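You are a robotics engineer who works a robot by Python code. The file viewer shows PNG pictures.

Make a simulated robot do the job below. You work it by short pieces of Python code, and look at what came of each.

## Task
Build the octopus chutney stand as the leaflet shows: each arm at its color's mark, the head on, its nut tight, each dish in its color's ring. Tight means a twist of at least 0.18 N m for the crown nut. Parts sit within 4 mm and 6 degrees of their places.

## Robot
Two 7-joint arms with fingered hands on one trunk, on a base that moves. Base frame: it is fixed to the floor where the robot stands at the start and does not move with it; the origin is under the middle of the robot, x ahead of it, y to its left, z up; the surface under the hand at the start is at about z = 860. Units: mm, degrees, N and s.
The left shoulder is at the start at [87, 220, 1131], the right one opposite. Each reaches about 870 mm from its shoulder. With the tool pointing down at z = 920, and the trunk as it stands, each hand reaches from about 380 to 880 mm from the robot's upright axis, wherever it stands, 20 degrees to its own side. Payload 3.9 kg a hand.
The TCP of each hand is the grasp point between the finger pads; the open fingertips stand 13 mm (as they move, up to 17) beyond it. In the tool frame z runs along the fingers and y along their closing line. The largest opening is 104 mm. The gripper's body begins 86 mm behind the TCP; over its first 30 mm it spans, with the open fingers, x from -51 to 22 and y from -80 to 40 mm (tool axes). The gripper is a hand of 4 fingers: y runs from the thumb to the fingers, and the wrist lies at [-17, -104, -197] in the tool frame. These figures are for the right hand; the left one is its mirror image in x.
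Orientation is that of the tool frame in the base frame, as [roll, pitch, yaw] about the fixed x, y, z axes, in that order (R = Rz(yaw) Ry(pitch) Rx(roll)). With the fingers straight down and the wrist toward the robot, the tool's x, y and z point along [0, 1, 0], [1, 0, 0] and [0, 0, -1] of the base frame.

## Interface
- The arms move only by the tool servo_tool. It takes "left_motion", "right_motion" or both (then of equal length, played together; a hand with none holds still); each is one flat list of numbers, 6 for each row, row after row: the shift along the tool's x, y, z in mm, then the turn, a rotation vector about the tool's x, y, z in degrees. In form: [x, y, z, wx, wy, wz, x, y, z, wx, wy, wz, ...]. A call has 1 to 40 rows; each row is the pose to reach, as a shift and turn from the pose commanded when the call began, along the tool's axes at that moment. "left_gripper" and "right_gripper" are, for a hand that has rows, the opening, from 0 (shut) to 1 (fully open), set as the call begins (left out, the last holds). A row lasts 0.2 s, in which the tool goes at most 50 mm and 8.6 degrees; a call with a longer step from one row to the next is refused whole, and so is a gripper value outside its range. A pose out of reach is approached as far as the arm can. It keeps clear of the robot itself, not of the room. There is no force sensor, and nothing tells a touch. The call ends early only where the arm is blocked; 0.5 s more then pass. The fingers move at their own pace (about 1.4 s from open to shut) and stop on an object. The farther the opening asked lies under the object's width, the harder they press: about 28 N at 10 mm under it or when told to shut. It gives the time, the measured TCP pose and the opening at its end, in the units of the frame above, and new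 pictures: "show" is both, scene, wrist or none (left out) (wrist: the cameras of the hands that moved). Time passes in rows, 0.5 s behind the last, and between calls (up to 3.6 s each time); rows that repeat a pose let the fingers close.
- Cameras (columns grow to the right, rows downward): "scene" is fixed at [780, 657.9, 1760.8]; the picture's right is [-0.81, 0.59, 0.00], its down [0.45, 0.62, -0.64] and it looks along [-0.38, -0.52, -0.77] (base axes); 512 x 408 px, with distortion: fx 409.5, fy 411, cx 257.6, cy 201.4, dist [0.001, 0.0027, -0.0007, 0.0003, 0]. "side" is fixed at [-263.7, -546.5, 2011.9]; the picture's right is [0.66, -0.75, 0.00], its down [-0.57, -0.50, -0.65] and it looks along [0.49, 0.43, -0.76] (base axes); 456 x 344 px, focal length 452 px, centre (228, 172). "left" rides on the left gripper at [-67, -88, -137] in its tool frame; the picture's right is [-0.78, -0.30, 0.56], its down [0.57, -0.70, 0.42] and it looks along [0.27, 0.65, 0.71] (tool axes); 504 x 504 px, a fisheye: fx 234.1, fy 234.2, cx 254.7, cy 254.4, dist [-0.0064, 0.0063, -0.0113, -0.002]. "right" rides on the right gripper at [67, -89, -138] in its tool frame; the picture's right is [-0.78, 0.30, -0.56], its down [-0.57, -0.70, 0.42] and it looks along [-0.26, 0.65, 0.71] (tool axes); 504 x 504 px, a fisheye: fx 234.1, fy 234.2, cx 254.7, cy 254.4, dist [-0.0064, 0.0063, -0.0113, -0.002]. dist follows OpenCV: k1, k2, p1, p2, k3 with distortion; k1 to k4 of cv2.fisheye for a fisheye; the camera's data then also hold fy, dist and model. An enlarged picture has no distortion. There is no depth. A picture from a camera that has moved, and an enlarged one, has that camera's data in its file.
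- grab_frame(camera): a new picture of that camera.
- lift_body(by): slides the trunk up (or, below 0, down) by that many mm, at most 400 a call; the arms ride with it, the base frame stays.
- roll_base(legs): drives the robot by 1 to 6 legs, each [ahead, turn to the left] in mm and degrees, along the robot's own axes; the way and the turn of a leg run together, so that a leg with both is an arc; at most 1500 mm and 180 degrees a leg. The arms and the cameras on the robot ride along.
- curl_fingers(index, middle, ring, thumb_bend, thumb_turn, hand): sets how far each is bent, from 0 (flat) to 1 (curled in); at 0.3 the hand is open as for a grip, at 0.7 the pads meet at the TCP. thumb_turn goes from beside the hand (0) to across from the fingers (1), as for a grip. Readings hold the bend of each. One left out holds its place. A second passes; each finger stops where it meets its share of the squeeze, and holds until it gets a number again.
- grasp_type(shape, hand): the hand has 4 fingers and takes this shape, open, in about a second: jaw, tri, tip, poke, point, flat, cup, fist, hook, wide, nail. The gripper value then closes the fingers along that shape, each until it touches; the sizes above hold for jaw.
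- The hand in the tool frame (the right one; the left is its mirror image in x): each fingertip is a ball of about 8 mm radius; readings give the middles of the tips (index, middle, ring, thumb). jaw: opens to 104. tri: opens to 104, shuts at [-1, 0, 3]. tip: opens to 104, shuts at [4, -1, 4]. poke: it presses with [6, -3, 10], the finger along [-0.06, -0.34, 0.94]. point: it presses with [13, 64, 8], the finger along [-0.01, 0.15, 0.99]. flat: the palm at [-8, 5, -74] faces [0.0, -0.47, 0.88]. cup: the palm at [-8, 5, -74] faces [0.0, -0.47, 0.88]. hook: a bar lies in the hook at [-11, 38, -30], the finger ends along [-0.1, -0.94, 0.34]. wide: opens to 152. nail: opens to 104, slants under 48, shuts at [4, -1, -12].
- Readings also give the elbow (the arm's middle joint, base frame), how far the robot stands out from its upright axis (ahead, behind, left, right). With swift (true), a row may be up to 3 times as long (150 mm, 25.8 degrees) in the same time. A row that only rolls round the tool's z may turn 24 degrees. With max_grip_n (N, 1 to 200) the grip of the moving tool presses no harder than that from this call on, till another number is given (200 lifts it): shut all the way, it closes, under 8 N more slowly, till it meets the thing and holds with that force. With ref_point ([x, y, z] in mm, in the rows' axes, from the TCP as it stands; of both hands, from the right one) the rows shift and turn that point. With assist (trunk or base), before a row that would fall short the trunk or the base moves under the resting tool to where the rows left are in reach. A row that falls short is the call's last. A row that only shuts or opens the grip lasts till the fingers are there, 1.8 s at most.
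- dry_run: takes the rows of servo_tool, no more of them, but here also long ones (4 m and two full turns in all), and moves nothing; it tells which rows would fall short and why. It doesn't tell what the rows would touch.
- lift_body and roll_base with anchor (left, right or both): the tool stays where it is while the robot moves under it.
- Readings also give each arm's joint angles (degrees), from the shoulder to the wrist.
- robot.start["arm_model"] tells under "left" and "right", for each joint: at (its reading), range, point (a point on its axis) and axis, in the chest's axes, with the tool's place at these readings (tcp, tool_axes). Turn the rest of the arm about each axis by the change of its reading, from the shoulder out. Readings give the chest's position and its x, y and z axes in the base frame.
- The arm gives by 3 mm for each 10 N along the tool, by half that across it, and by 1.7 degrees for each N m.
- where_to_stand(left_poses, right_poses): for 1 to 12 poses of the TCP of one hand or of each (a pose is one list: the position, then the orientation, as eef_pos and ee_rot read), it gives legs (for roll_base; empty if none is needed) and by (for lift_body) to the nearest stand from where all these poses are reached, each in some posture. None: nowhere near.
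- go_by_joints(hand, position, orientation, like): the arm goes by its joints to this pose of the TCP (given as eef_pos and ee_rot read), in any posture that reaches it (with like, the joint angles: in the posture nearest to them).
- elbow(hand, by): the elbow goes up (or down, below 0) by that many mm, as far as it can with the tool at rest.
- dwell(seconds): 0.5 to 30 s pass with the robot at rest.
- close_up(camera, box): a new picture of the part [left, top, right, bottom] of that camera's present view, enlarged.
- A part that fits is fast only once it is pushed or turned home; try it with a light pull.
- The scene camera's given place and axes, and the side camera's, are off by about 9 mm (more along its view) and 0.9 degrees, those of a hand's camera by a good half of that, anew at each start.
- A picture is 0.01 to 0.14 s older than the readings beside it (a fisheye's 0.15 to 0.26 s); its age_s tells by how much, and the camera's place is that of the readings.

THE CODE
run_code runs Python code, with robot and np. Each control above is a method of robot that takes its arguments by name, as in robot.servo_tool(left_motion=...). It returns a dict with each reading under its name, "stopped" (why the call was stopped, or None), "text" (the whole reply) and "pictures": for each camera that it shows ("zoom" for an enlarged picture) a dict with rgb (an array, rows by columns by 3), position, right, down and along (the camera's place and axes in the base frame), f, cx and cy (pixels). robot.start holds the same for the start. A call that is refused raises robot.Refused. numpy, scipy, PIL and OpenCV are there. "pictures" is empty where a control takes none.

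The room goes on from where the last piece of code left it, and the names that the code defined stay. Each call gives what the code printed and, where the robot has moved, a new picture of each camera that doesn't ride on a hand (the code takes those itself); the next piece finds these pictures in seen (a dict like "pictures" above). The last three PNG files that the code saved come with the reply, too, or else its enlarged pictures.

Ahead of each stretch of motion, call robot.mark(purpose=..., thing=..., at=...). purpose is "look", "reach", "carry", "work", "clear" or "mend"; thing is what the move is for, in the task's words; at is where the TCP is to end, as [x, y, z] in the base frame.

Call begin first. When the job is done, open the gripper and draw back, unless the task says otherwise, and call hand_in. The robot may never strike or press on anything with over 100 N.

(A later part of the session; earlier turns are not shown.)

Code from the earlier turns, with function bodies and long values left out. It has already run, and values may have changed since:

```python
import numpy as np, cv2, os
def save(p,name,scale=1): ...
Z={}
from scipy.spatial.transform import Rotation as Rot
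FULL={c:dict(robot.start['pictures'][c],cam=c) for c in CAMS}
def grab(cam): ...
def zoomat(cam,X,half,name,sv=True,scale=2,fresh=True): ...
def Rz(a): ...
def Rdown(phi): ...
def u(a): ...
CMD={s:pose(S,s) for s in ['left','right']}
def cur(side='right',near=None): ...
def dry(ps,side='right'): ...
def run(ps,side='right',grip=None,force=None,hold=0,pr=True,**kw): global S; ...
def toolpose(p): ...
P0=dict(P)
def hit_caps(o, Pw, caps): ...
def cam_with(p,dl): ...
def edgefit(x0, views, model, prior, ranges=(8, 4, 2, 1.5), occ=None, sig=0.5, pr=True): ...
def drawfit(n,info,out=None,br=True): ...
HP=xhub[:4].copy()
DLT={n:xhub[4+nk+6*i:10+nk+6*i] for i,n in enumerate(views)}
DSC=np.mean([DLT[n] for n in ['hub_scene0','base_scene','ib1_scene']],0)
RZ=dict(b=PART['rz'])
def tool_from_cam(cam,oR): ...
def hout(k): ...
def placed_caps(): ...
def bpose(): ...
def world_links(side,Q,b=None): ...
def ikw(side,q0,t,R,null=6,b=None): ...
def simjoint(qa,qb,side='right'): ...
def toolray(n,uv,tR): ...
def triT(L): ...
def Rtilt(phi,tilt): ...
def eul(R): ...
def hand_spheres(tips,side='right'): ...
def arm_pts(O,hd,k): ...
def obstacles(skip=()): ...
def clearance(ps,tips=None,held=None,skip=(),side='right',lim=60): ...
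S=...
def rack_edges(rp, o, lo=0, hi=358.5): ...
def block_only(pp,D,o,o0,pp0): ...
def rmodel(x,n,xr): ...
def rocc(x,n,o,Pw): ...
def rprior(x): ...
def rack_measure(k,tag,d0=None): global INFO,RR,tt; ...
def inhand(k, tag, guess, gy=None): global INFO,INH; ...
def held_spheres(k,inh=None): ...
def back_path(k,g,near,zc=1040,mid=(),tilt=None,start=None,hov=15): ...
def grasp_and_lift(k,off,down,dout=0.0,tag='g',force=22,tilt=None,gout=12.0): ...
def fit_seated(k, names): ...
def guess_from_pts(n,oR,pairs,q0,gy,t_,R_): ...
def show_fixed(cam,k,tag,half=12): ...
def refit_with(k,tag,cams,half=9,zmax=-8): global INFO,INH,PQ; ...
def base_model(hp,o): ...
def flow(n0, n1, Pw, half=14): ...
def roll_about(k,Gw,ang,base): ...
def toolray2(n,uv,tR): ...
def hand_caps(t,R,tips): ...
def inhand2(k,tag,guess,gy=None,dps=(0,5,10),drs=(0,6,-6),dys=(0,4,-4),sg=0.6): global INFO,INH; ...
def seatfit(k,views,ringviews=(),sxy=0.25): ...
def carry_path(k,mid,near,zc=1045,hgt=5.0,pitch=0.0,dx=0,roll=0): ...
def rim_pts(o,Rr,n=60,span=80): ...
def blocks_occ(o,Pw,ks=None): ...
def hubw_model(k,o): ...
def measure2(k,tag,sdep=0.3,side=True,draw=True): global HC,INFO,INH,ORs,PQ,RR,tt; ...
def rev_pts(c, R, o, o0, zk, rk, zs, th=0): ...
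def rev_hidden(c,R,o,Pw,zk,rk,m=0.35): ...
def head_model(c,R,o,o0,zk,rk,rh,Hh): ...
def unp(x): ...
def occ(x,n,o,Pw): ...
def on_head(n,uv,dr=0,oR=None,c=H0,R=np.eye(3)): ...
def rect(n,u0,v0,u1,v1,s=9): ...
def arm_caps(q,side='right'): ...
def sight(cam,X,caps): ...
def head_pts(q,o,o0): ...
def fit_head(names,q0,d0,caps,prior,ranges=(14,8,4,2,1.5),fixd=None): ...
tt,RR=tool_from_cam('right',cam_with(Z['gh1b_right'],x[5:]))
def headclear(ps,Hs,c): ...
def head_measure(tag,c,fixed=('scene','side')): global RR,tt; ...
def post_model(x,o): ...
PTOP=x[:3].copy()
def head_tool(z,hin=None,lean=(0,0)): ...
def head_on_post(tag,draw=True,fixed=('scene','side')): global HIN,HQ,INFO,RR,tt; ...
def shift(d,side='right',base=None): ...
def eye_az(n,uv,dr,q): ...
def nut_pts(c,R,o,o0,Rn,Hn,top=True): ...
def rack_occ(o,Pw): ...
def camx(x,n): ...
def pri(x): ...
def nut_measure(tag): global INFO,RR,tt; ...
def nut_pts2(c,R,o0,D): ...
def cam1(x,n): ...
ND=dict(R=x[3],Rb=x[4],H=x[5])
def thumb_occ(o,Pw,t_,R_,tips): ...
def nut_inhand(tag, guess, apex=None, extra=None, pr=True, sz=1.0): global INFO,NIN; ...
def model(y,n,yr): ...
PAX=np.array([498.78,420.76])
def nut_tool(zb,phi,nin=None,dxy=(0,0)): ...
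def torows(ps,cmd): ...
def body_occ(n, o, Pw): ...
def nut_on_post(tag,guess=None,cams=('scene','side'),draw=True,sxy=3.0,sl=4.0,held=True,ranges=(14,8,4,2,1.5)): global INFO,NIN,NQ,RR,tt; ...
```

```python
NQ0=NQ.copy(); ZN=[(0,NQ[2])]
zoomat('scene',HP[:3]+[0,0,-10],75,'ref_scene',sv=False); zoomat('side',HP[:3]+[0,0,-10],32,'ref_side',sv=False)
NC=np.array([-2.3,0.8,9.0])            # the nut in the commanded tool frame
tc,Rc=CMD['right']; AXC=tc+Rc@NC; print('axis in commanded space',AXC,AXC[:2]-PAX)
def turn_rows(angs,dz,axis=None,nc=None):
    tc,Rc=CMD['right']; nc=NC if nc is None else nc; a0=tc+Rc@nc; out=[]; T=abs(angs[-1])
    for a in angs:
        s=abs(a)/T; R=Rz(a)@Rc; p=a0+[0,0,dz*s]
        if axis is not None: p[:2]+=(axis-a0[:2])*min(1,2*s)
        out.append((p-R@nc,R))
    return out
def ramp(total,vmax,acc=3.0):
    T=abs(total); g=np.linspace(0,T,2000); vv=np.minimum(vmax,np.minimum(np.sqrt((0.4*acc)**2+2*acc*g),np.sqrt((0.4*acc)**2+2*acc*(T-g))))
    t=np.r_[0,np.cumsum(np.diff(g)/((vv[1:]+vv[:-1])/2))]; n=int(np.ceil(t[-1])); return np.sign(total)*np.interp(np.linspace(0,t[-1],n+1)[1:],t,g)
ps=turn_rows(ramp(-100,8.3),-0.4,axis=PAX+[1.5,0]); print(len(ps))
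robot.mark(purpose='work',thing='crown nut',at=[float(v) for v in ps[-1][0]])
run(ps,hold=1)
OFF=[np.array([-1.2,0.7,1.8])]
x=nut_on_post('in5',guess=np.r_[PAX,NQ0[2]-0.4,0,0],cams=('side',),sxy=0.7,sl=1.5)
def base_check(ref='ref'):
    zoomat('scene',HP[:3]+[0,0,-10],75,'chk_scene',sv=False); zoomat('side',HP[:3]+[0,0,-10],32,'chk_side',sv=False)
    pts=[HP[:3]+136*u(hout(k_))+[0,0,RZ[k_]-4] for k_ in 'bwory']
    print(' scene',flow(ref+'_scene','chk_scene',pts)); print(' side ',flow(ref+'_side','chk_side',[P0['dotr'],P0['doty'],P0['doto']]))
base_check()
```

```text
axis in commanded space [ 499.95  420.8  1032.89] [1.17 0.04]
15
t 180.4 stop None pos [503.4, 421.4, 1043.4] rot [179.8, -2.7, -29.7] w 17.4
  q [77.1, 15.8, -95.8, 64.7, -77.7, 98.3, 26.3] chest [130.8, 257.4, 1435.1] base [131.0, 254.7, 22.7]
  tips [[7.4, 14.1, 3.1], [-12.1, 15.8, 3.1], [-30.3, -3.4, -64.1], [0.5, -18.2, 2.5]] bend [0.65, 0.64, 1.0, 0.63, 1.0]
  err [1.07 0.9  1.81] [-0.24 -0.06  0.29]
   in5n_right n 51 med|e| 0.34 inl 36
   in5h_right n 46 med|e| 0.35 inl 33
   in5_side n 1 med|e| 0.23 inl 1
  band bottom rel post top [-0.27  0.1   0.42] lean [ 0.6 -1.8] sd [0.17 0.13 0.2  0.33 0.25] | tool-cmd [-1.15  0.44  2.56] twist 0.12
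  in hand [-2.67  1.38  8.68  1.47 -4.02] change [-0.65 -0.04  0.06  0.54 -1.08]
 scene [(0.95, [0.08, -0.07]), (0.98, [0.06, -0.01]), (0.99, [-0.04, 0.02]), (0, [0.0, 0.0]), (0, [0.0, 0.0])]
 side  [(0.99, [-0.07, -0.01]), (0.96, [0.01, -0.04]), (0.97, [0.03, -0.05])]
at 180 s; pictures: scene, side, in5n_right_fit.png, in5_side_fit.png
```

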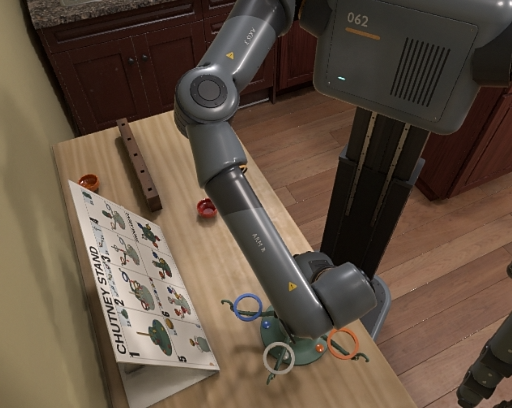

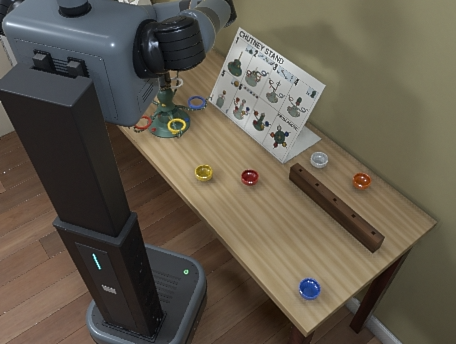

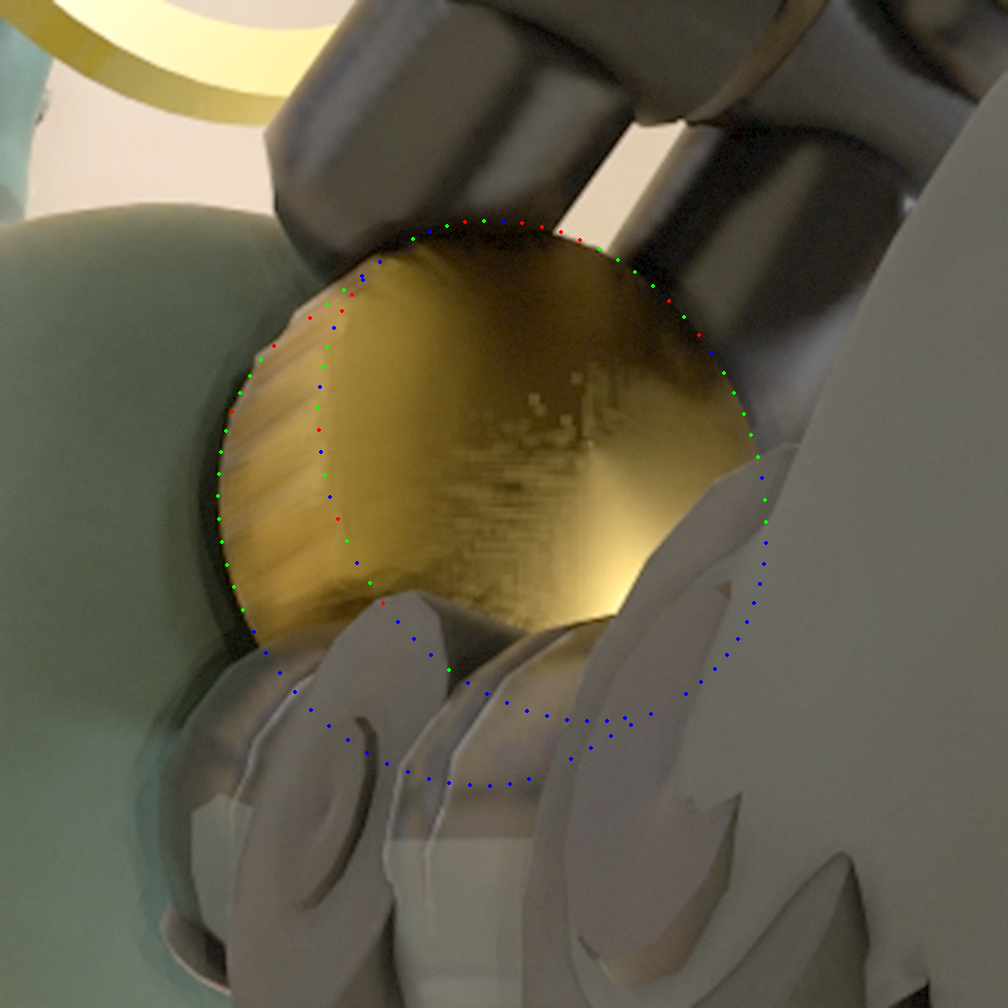

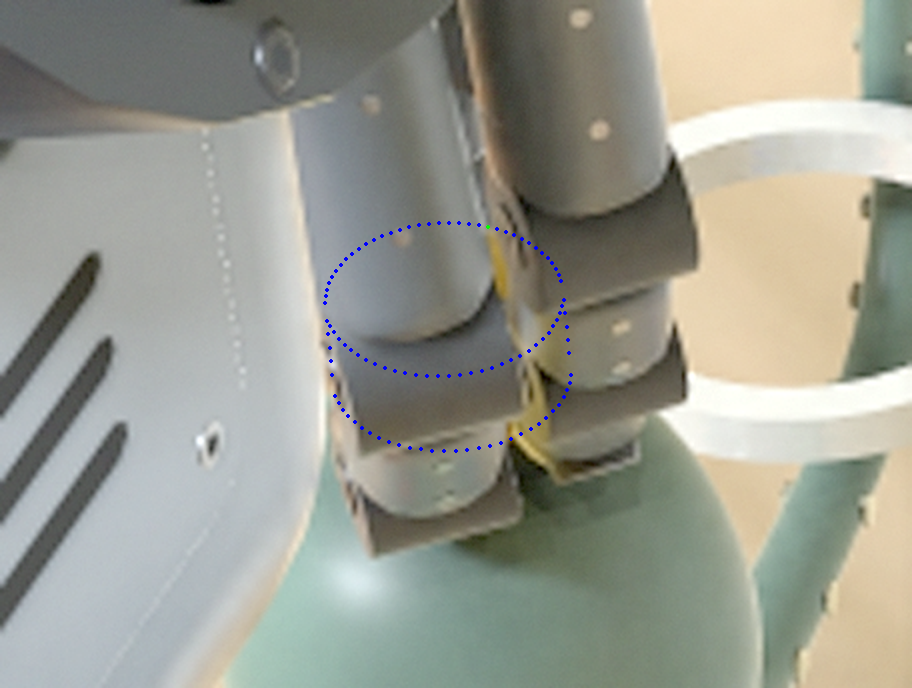

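```python
ps=turn_rows(ramp(-115,8.3),-0.4,axis=PAX+[1.0,0.3]); print(len(ps))
robot.mark(purpose='work',thing='crown nut',at=[float(v) for v in ps[-1][0]])
run(ps,hold=1)
OFF=[np.array([-0.5,-0.7,2.2])]
x=nut_on_post('in6',guess=np.r_[PAX,NQ0[2]-0.6,0,0],cams=('scene','side'),sxy=1.0,sl=2)
base_check()
```

```text
16
t 183.9 stop None pos [499.3, 419.8, 1042.7] rot [180.0, -2.7, -144.9] w 17.5
  q [58.7, 48.4, -84.8, 93.6, -71.0, 44.0, 116.5] chest [130.2, 256.9, 1435.0] base [131.0, 254.7, 22.7]
  tips [[8.0, 14.6, 3.5], [-12.1, 15.8, 3.1], [-30.3, -3.4, -64.1], [0.5, -18.2, 2.5]] bend [0.65, 0.65, 1.0, 0.63, 1.0]
  err [0.62 0.49 1.51] [-0.12  0.13  0.1 ]
   in6n_right n 53 med|e| 0.38 inl 38
   in6h_right n 49 med|e| 0.21 inl 38
   in6_scene n 0  inl 0
   in6_side n 79 med|e| 0.51 inl 51
  band bottom rel post top [-0.09  0.16 -0.46] lean [0.6 0.5] sd [0.09 0.15 0.13 0.22 0.24] | tool-cmd [-0.78 -0.39  0.86] twist -0.05
  in hand [-2.13  1.19  7.47  0.05 -1.86] change [ 0.55 -0.19 -1.21 -1.42  2.16]
 scene [(0.88, [0.0, -0.02]), (0.99, [-0.01, -0.03]), (1.0, [-0.01, -0.0]), (1.0, [0.0, -0.01]), (0.73, [10.34, -8.59])]
 side  [(0.98, [-0.1, -0.02]), (0.96, [0.01, -0.05]), (0.97, [0.0, -0.02])]
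at 184 s; pictures: scene, side, in6n_right_fit.png, in6_scene_fit.png, in6_side_fit.png
```

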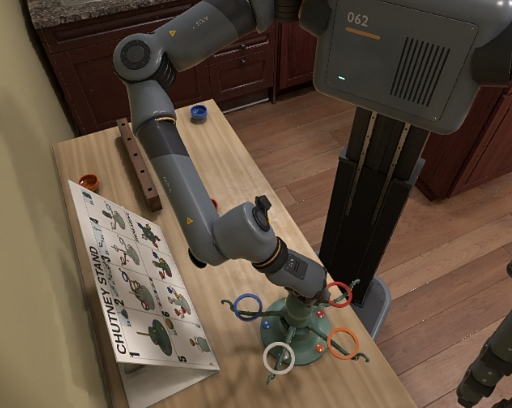

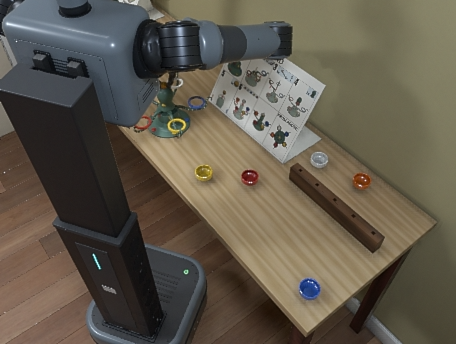

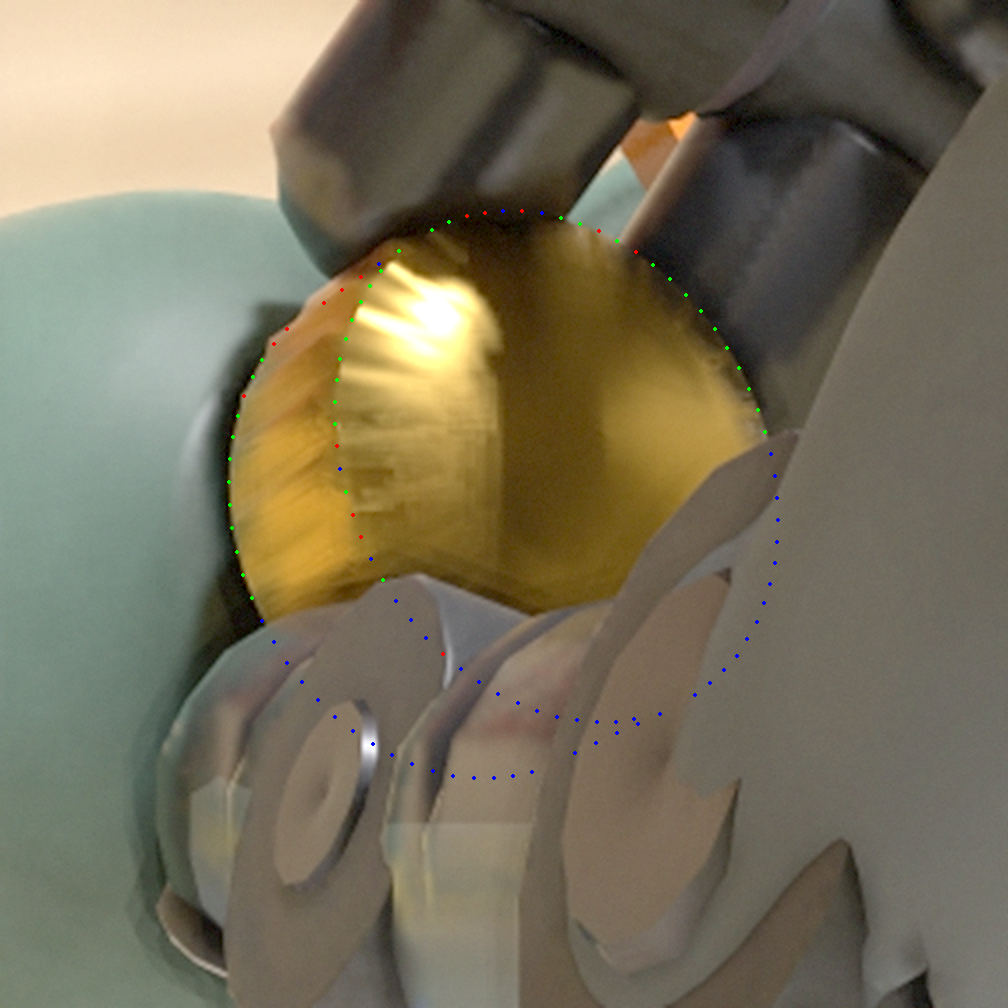

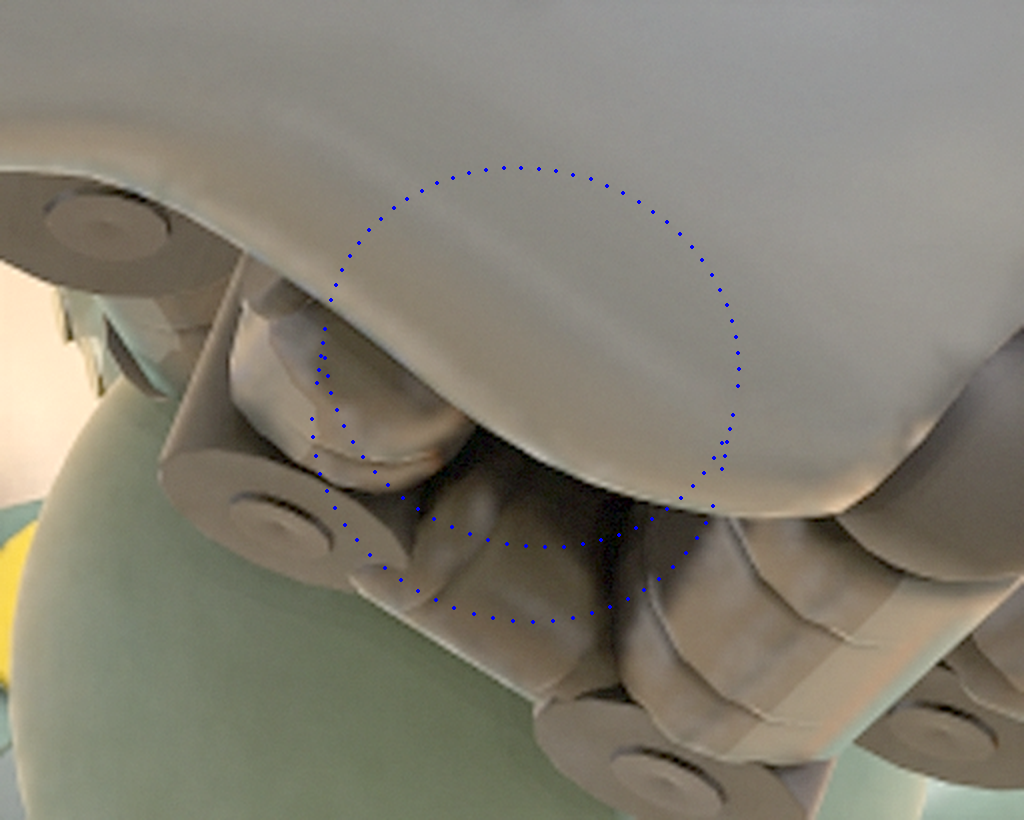

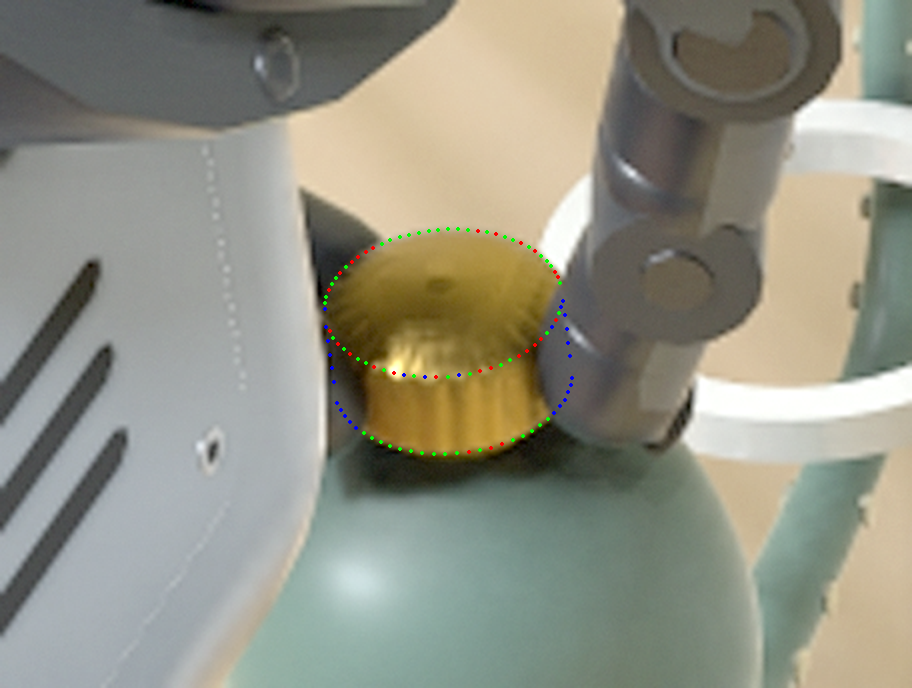

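```python
def nut_z(n,z0,caps=None,draw=False):
    oR=cam_with(Z[n],DLT['hub_side0'] if 'side' in n else DSC); caps=caps if caps is not None else []
    P_,T_=nut_pts2(np.zeros(3),np.eye(3),oR[0]-np.r_[PAX,z0],ND); rt=oR[1][:,0]
    x,sd,info=edgefit([z0,0],[n],lambda x,n,xr:(oR,P_+np.r_[PAX,x[0]]+x[1]*rt,T_),lambda x:[x[1]/1.0],(10,6,3,2),lambda x,n,o,Pw:hit_caps(o,Pw,caps),sig=1.0,pr=False)
    if draw: drawfit(n,info)
    return round(x[0]-PTOP[2],2),round(x[1],2),int((np.abs(info[n][3][info[n][2]])<1).sum())
print('start',nut_z('in4_side',1035.2),'after 215',nut_z('in6_side',1034.5))
NC=np.array([-1.7,0.9,9.5]); PHA=10.0; PHB=-238.0
def axis_cmd(phi): return PAX+[1.2,0.1]
def screw_pose(phi,zb): R=Rdown(phi); return (np.r_[axis_cmd(phi),zb]-R@NC,R)
ph=cur(near=-235)[1]; zb=PTOP[2]-0.46-0.6
tc,Rc=CMD['right']
first=[(tc+[0,0,1.2],Rc),(tc+[0,0,1.6],Rc),screw_pose(ph+3,zb)]
ps=first+[screw_pose(ph+3+a,zb) for a in ramp(PHA-ph-3,20,5)]
print(len(ps),np.array(torows(ps,CMD['right'])).reshape(-1,6)[[0,2,3,6,9,-1]].round(1)); r=dry(ps)
```

```text
start (np.float64(0.29), np.float64(-0.02), 65) after 215 (np.float64(-0.34), np.float64(-0.18), 68)
19 [[   0.1    0.    -1.2    0.     0.     0. ]
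 [  -0.2   -0.5   -2.2    0.1   -2.5   -3. ]
 [  -0.3   -0.6   -2.2    0.2   -2.5   -7.2]
 [  -1.4   -1.3   -2.3    1.1   -2.4  -47.3]
 [  -3.2   -0.9   -2.3    2.3   -1.8 -104.8]
 [  -1.8    2.4   -2.3    5.4    3.5 -244.9]]
19 every row is in reach
right fingertips at the last pose, as now bent (base frame): [[512.0, 433.0, 1040.0], [516.0, 414.0, 1041.0], [500.0, 392.0, 1108.0], [481.0, 419.0, 1041.0]]
at 184 s; pictures: scene, side
```

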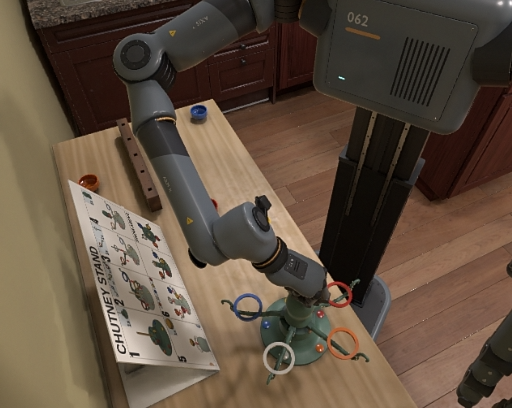

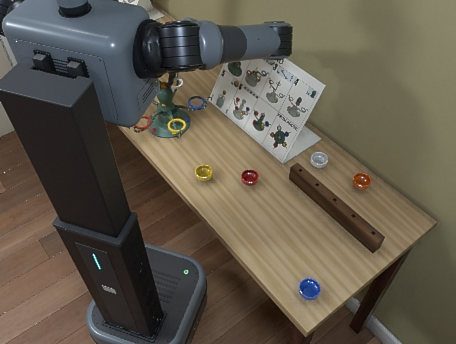

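```python
import inspect
rows=np.array(torows(ps,CMD['right'])).reshape(-1,6)
np.set_printoptions(precision=2,suppress=True,linewidth=160)
print(rows)
prevR=CMD['right'][1]
for t,R in ps:
    print(np.degrees(Rot.from_matrix(prevR.T@R).as_rotvec()), t); prevR=R
print(S['text'])
```

```text
[[   0.05    0.     -1.2     0.      0.      0.  ]
 [   0.07    0.     -1.6     0.      0.      0.  ]
 [  -0.2    -0.46   -2.21    0.09   -2.52   -3.  ]
 [  -0.28   -0.58   -2.22    0.18   -2.52   -7.21]
 [  -0.47   -0.81   -2.22    0.37   -2.5   -16.02]
 [  -0.81   -1.09   -2.24    0.67   -2.46  -29.43]
 [  -1.36   -1.33   -2.26    1.06   -2.37  -47.29]
 [  -2.     -1.39   -2.29    1.48   -2.22  -66.46]
 [  -2.62   -1.24   -2.32    1.9    -2.02  -85.63]
 [  -3.16   -0.89   -2.34    2.32   -1.76 -104.81]
 [  -3.55   -0.38   -2.36    2.74   -1.43 -123.98]
 [  -3.75    0.23   -2.37    3.16   -1.02 -143.15]
 [  -3.74    0.87   -2.37    3.58   -0.53 -162.31]
 [  -3.53    1.47   -2.36    4.      0.09 -181.48]
 [  -3.12    1.97   -2.34    4.41    0.84 -200.64]
 [  -2.62    2.29   -2.32    4.8     1.72 -218.5 ]
 [  -2.19    2.42   -2.3     5.09    2.53 -231.89]
 [  -1.9     2.45   -2.29    5.28    3.15 -240.69]
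 [  -1.75    2.45   -2.28    5.37    3.48 -244.9 ]]
[0. 0. 0.] [ 498.68  419.31 1042.39]
[0. 0. 0.] [ 498.68  419.31 1042.79]
[ 0.09 -2.52 -3.  ] [ 499.19  419.1  1043.39]
[ 0.    0.   -4.22] [ 499.33  419.05 1043.39]
[ 0.    0.   -8.81] [ 499.61  418.97 1043.39]
[  0.     0.   -13.41] [ 500.06  418.94 1043.39]
[  0.     0.   -17.87] [ 500.64  419.05 1043.39]
[  0.     0.   -19.18] [ 501.2   419.37 1043.39]
[  0.     0.   -19.18] [ 501.62  419.86 1043.39]
[  0.     0.   -19.18] [ 501.86  420.45 1043.39]
[  0.     0.   -19.18] [ 501.89  421.09 1043.39]
[  0.     0.   -19.18] [ 501.71  421.71 1043.39]
[  0.     0.   -19.18] [ 501.33  422.23 1043.39]
[  0.     0.   -19.18] [ 500.81  422.6  1043.39]
[  0.     0.   -19.18] [ 500.19  422.77 1043.39]
[  0.     0.   -17.87] [ 499.6   422.75 1043.39]
[  0.     0.   -13.41] [ 499.17  422.61 1043.39]
[ 0.    0.   -8.81] [ 498.91  422.46 1043.39]
[ 0.    0.   -4.22] [ 498.8   422.38 1043.39]
time_s: 183.9
left_eef_pos: [563.2, 678.6, 1466.9]
left_ee_rot: [179.9, 0.0, 112.7]
left_gripper_width: 103.6
left_shape: jaw
left_bend: [0.3, 0.3, 0.3, 0.3, 0.98]
left_fingertips: [[-11.8, 59.2, 3.3], [10.6, 60.5, 3.5], [35.4, 59.5, 0.3], [-0.5, -59.6, 0.5]]
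left_joint angles: [57.4, 49.9, -11.4, 115.3, 55.7, -115.7, 44.1]
left_elbow: [265.5, 740.4, 1387.1]
right_eef_pos: [499.3, 419.8, 1042.7]
right_ee_rot: [180.0, -2.7, -144.9]
right_gripper_width: 17.5
right_shape: tri
right_bend: [0.65, 0.65, 1.0, 0.63, 1.0]
right_fingertips: [[8.0, 14.6, 3.5], [-12.1, 15.8, 3.1], [-30.3, -3.4, -64.1], [0.5, -18.2, 2.5]]
right_joint angles: [58.7, 48.4, -84.8, 93.6, -71.0, 44.0, 116.5]
right_elbow: [565.6, 27.3, 1356.9]
right joints allow a turn about the tool's z of: [20.0, -360.0]
trunk travel left (down, up): [-888.0, 52.0]
robot x, y, heading: [131.0, 254.7, 22.7]
stands out: [641.0, 243.0, 476.0, 452.0]
chest position: [130.2, 256.9, 1435.0]
chest axes: [[0.9228, 0.3852, 0.0002], [-0.3852, 0.9228, -0.0001], [-0.0002, 0.0, 1.0]]
at 184 s; pictures: none, as the robot has not moved
```

```python
robot.mark(purpose='work',thing='crown nut',at=[float(v) for v in ps[-1][0]])
try:
    ok=run(ps,grip=0.42,force=200)
except robot.Refused as e:
    print('refused',e)
    ok=run(ps[:3],grip=0.42,force=200) and run(ps[3:])
print(S['right_fingertips'],S['right_joint angles'],S["right joints allow a turn about the tool's z of"])
zoomat('side',np.r_[PAX,1040],12,'n_side'); 
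p=grab('right'); save(p['rgb'],'hand.png') if False else None
zoomat('right',np.r_[PAX,1040],70,'n_right')
print(nut_z('n_side',PTOP[2]-0.3))
```

```text
t 188.1 stop None pos [499.6, 424.2, 1043.4] rot [179.9, 0.1, 100.2] w 44.1
  q [100.6, 21.0, -114.4, 109.0, -126.4, 70.6, -44.2] chest [130.5, 257.2, 1435.0] base [131.0, 254.7, 22.6]
  tips [[10.6, 29.8, 3.9], [-11.3, 29.6, 4.0], [-30.4, -7.6, -53.6], [0.2, -31.9, 2.5]] bend [0.53, 0.53, 0.95, 0.53, 1.0]
  err [0.8  1.82 0.01] [-0.08 -0.12  0.2 ]
[[10.6, 29.8, 3.9], [-11.3, 29.6, 4.0], [-30.4, -7.6, -53.6], [0.2, -31.9, 2.5]] [100.6, 21.0, -114.4, 109.0, -126.4, 70.6, -44.2] [270.0, -170.0]
(np.float64(-0.43), np.float64(-0.02), 84)
at 188 s; pictures: scene, side, n_side.png, n_right.png
```

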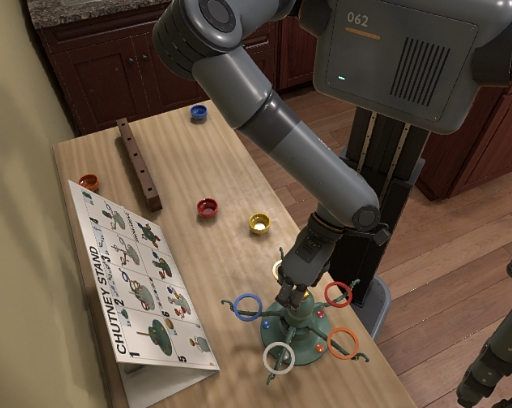

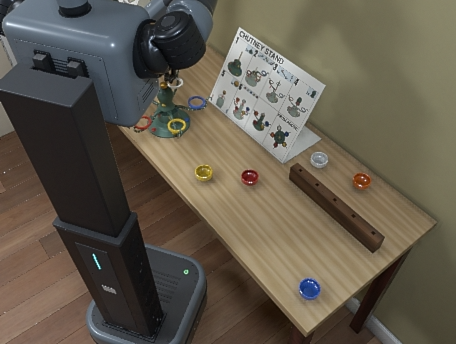

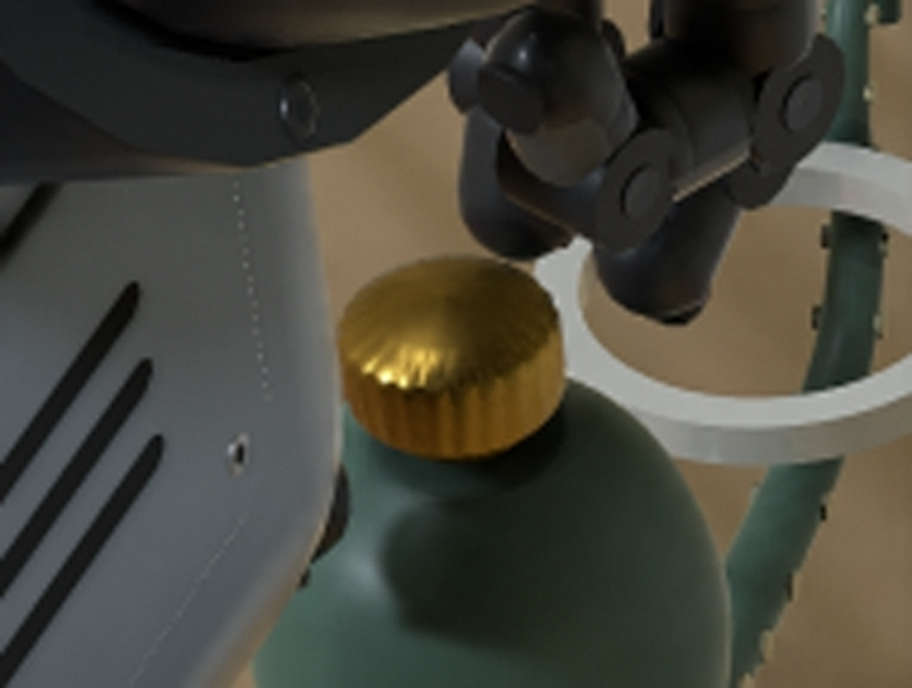

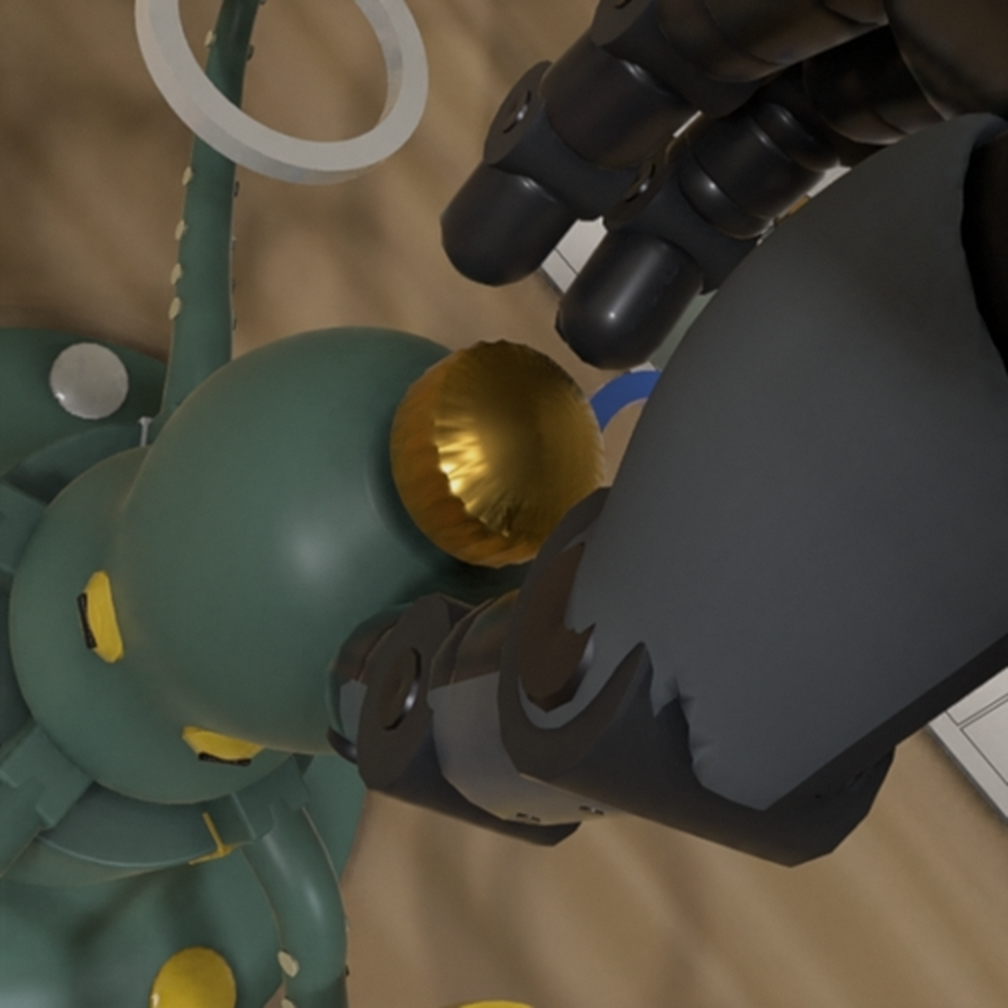

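```python
x=nut_on_post('s2',guess=np.r_[PAX,PTOP[2]-0.4,0,0],cams=('side',),held=False)
print(tt,RR,CMD['right'][0])
```

```text
s2n_right n 44 med|e| 0.86 inl 17
   s2h_right n 38 med|e| 0.71 inl 19
   s2_side n 93 med|e| 0.32 inl 72
  band bottom rel post top [ 0.05  0.19 -0.51] lean [-0.3  0.7] sd [0.12 0.15 0.15 0.2  0.22] | tool-cmd [ 0.51 -1.41 -1.1 ] twist -0.01
  in hand [ 0.02 -0.31  7.87 -1.33 -1.15] change [ 2.14 -1.5   0.39 -1.38  0.71]
[ 499.31  420.97 1042.29] [[-0.17  0.98 -0.02]
 [ 0.98  0.17  0.  ]
 [ 0.01 -0.02 -1.  ]] [ 498.8   422.38 1043.39]
at 188 s; pictures: s2n_right_fit.png, s2_side_fit.png
```

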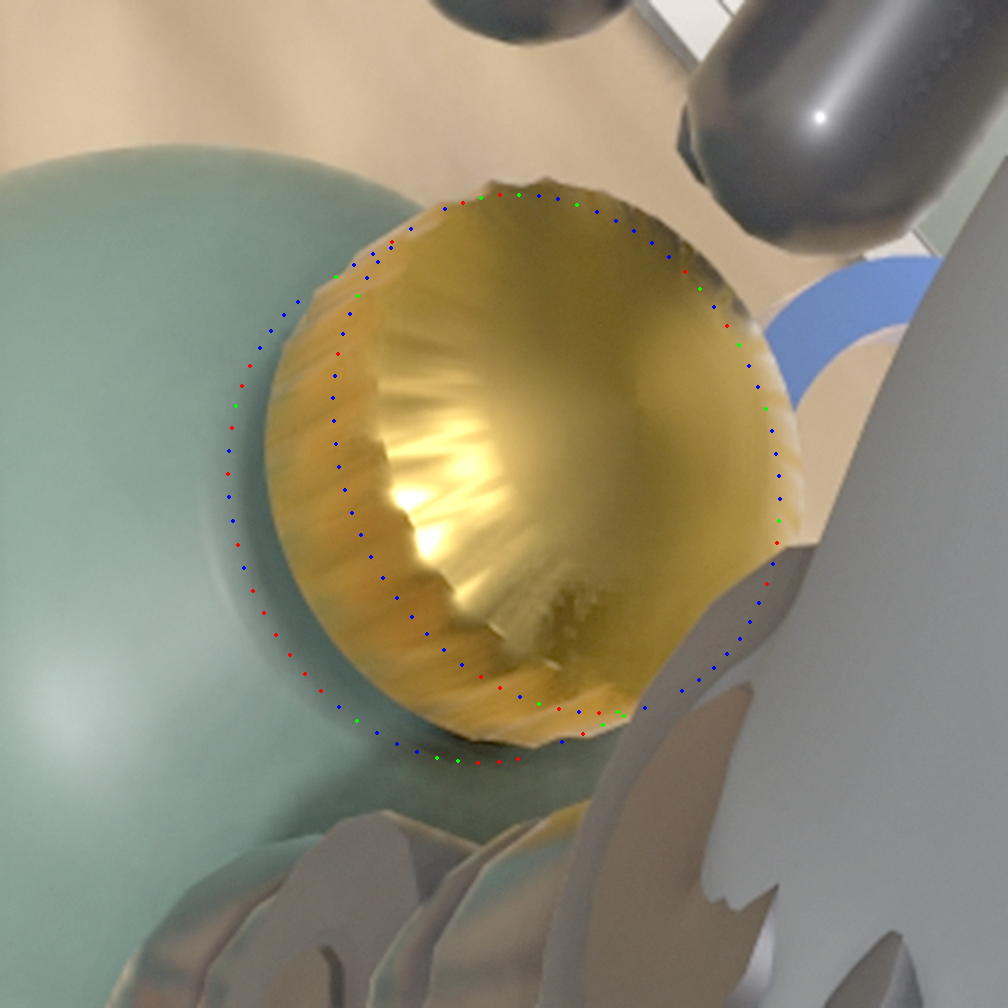

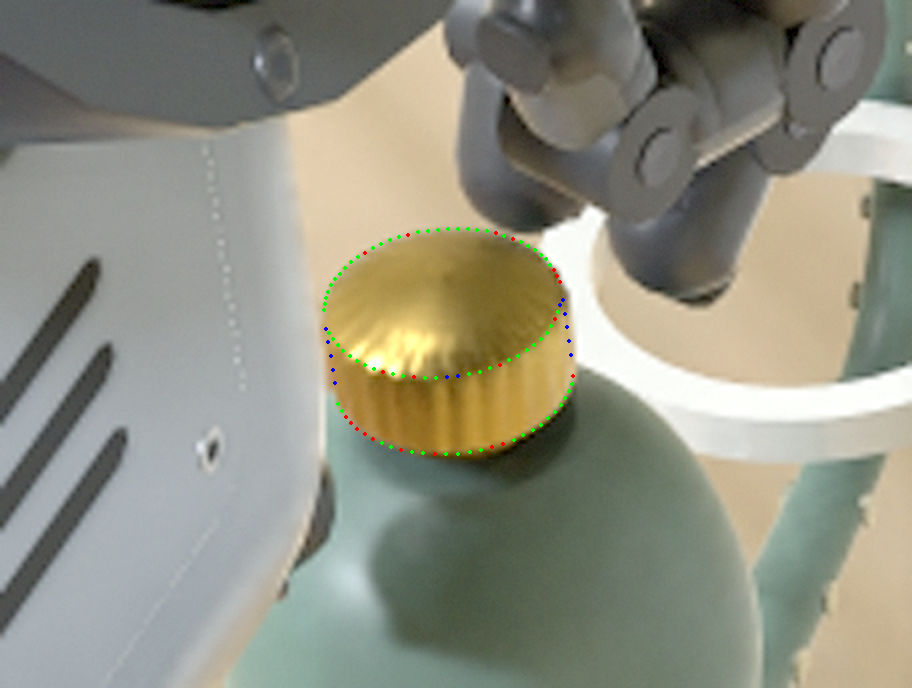

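```python
def nut_in_tool(tag,g0,draw=True,fresh=True):
    p=grab('right') if fresh else FULL['right']; t_,R_=toolpose(p); n=tag+'_nr'
    zoomat('right',t_+R_@(np.array(g0)-[0,0,6]),45,n,sv=False,fresh=False); oR=cam_with(Z[n],np.zeros(6))
    t_,R_=tool_from_cam('right',oR)
    caps=[(a_,b_,r_-0.5) for a_,b_,r_ in hand_caps(t_,R_,S['right_fingertips'])]
    def model(x,n,xr):
        c=t_+R_@x; P_,T_=nut_pts2(np.zeros(3),np.eye(3),oR[0]-(t_+R_@xr),ND); return oR,P_+c,T_
    best=None
    for d in ([0,0,0],[-2,0,0],[2,0,0],[0,2,0],[0,-2,0],[-2,0,2],[2,0,-2]):
        x,sd,info=edgefit(np.array(g0,float)+d,[n],model,lambda x:(x-g0)/[5,5,3],(30,20,12,6,3,2),lambda x,n,o,Pw:hit_caps(o,Pw,caps)|thumb_occ(o,Pw,t_,R_,S['right_fingertips']),sig=1.2,pr=False)
        sc=int((np.abs(info[n][3][info[n][2]])<1.5).sum())
        if best is None or sc>best[0]: best=(sc,x,sd,info)
    if draw: drawfit(n,best[3])
    print('nut in tool',best[1].round(2),'sd',best[2].round(2),'inl',best[0]); return best[1]
nut_in_tool('s2',np.array([-2,0,9.]),fresh=False)
```

```text
nut in tool [-1.66  2.15  9.15] sd [0.12 0.18 0.28] inl 73
at 188 s; pictures: s2_nr_fit.png
```

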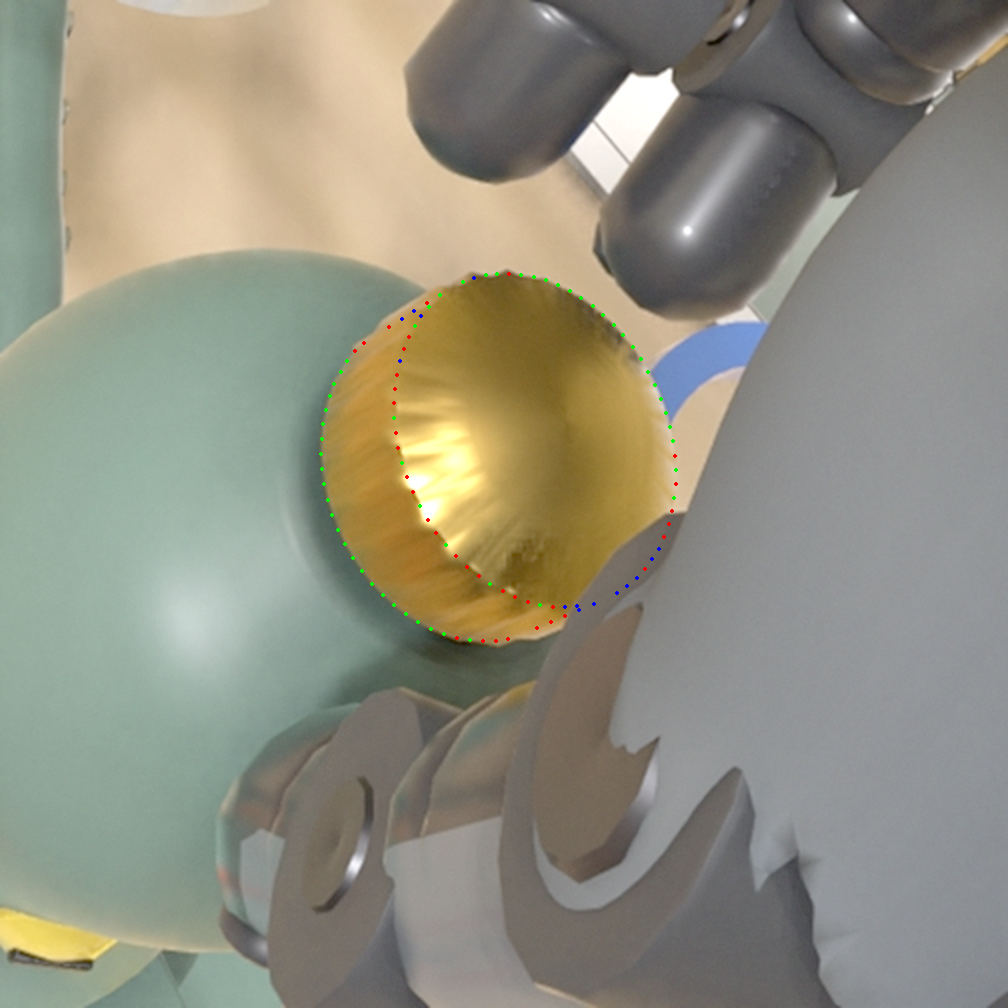

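```python
ZB=PTOP[2]-1.06
def stroke(a0,a1,feed,vmax=15,acc=4.5,**kw):
    global ZB
    an=ramp(a1-a0,vmax,acc); ps=[screw_pose(a0+a,ZB-feed*abs(a)/abs(a1-a0)) for a in an]; ZB-=feed
    return run(ps,**kw)
robot.mark(purpose='work',thing='crown nut',at=[float(v) for v in screw_pose(PHB,ZB-0.7)[0]])
ok=run([CMD['right']],grip=0,force=9)
nut_in_tool('s2c',np.array([-1.7,1.5,9.2]),draw=False)
if ok: ok=stroke(PHA,PHB,0.7)
zoomat('side',np.r_[PAX,1040],12,'n_side'); print(nut_z('n_side',PTOP[2]-1.1)); base_check()
nut_in_tool('s2d',np.array([-1.7,1.5,9.2]))
```

```text
t 190.0 stop None pos [498.9, 423.5, 1042.6] rot [180.0, 0.1, 100.0] w 17.9
  q [100.5, 20.9, -114.4, 108.8, -126.4, 70.7, -44.0] chest [130.8, 257.4, 1435.0] base [131.0, 254.7, 22.7]
  tips [[8.2, 15.9, 4.3], [-11.5, 16.9, 2.8], [-29.5, -7.8, -58.9], [0.5, -18.4, 3.0]] bend [0.64, 0.63, 0.99, 0.63, 1.0]
  err [ 0.1   1.12 -0.79] [-0.1  -0.02  0.  ]
nut in tool [-2.11  2.93  9.45] sd [0.18 0.31 0.44] inl 54
t 194.5 stop None pos [498.3, 419.2, 1043.2] rot [179.9, 0.1, -148.1] w 17.4
  q [58.5, 50.4, -85.0, 96.9, -75.2, 39.6, 121.2] chest [130.6, 257.0, 1435.0] base [131.0, 254.7, 22.7]
  tips [[8.2, 15.9, 4.3], [-11.5, 16.9, 2.8], [-30.3, -4.8, -63.3], [0.5, -18.4, 3.0]] bend [0.64, 0.63, 1.0, 0.63, 1.0]
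  err [-0.72  0.    0.51] [ 0.14 -0.03 -0.1 ]
(np.float64(-1.13), np.float64(-0.1), 73)
 scene [(0.88, [0.0, -0.02]), (0.99, [0.01, -0.02]), (1.0, [-0.01, -0.01]), (1.0, [0.01, -0.0]), (0, [0.0, 0.0])]
 side  [(0.98, [-0.1, 0.0]), (0.96, [0.03, -0.04]), (0.97, [0.03, -0.08])]
nut in tool [-2.26  2.27  9.48] sd [0.21 0.38 0.53] inl 54
at 195 s; pictures: scene, side, n_side.png, s2d_nr_fit.png
```

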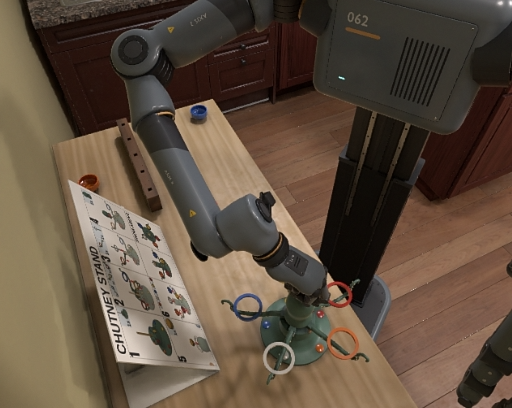

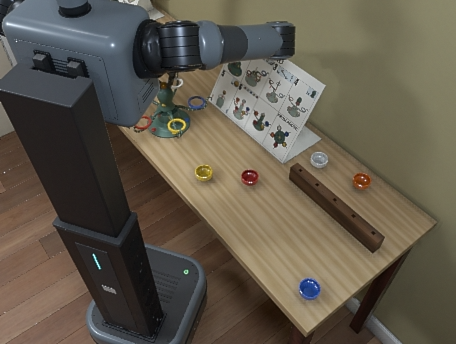

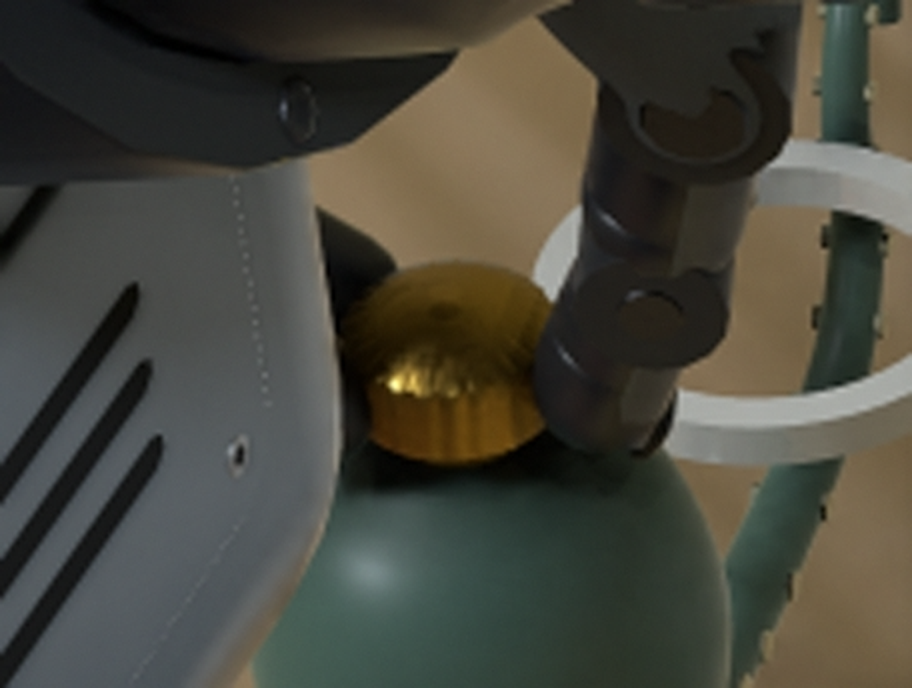

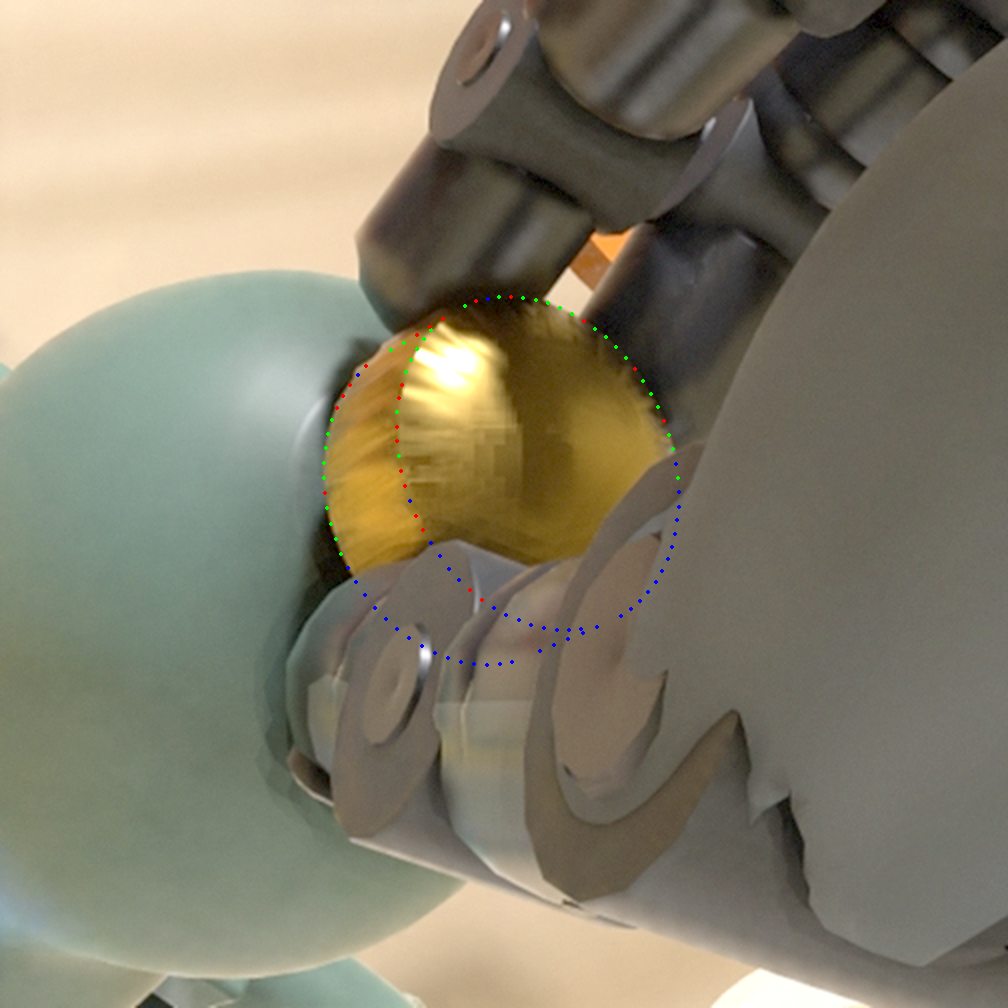

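```python
def rollback(a0=PHB,a1=PHA,g=0.40):
    an=ramp(a1-a0,22,6.5); ps=[CMD['right']]+[screw_pose(a0+a,ZB) for a in an]
    return run(ps,grip=g,force=200,pr=False)
def stroke(a0,a1,feed,force,vmax=16,acc=5,close=True,**kw):
    global ZB
    an=ramp(a1-a0,vmax,acc); ps=([CMD['right']]*2 if close else [])+[screw_pose(a0+a,ZB-feed*abs(a)/abs(a1-a0)) for a in an]; ZB-=feed
    return run(ps,grip=0,force=force,**kw)
NZ=[-1.13]
def chk():
    zoomat('side',np.r_[PAX,1040],12,'n_side'); r=nut_z('n_side',PTOP[2]+NZ[-1]-0.6); NZ.append(r[0]); print('nut',r,'step %.2f'%(NZ[-1]-NZ[-2])); base_check()
robot.mark(purpose='work',thing='crown nut',at=[float(v) for v in screw_pose(PHB,ZB-0.7)[0]])
ok=rollback(); print(S['time_s'],S['right_gripper_width'])
nut_in_tool('s3',np.array([-1.7,1.5,9.2]),draw=False)
if ok: ok=stroke(PHA,PHB,0.7,9)
chk()
```

```text
198.9 41.7
nut in tool [-0.7   2.48  8.72] sd [0.12 0.18 0.27] inl 84
t 204.1 stop None pos [501.3, 418.4, 1041.2] rot [-179.8, -0.3, -148.5] w 18.8
  q [58.1, 50.3, -84.5, 96.8, -75.9, 40.2, 121.9] chest [130.2, 258.0, 1435.2] base [131.0, 254.7, 22.6]
  tips [[8.1, 18.7, 4.4], [-11.4, 16.7, 3.6], [-29.7, -4.4, -64.0], [0.4, -16.2, 3.2]] bend [0.62, 0.63, 1.0, 0.64, 1.0]
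  err [ 2.28 -0.8  -0.79] [-0.33  0.15 -0.5 ]
nut (np.float64(-1.76), np.float64(-0.14), 72) step -0.63
 scene [(0.87, [0.0, -0.05]), (0.99, [-0.02, -0.04]), (1.0, [-0.02, -0.02]), (1.0, [0.0, -0.0]), (0, [0.0, 0.0])]
 side  [(0.99, [-0.09, -0.0]), (0.96, [0.02, -0.02]), (0.97, [0.0, 0.0])]
at 204 s; pictures: scene, side, n_side.png
```

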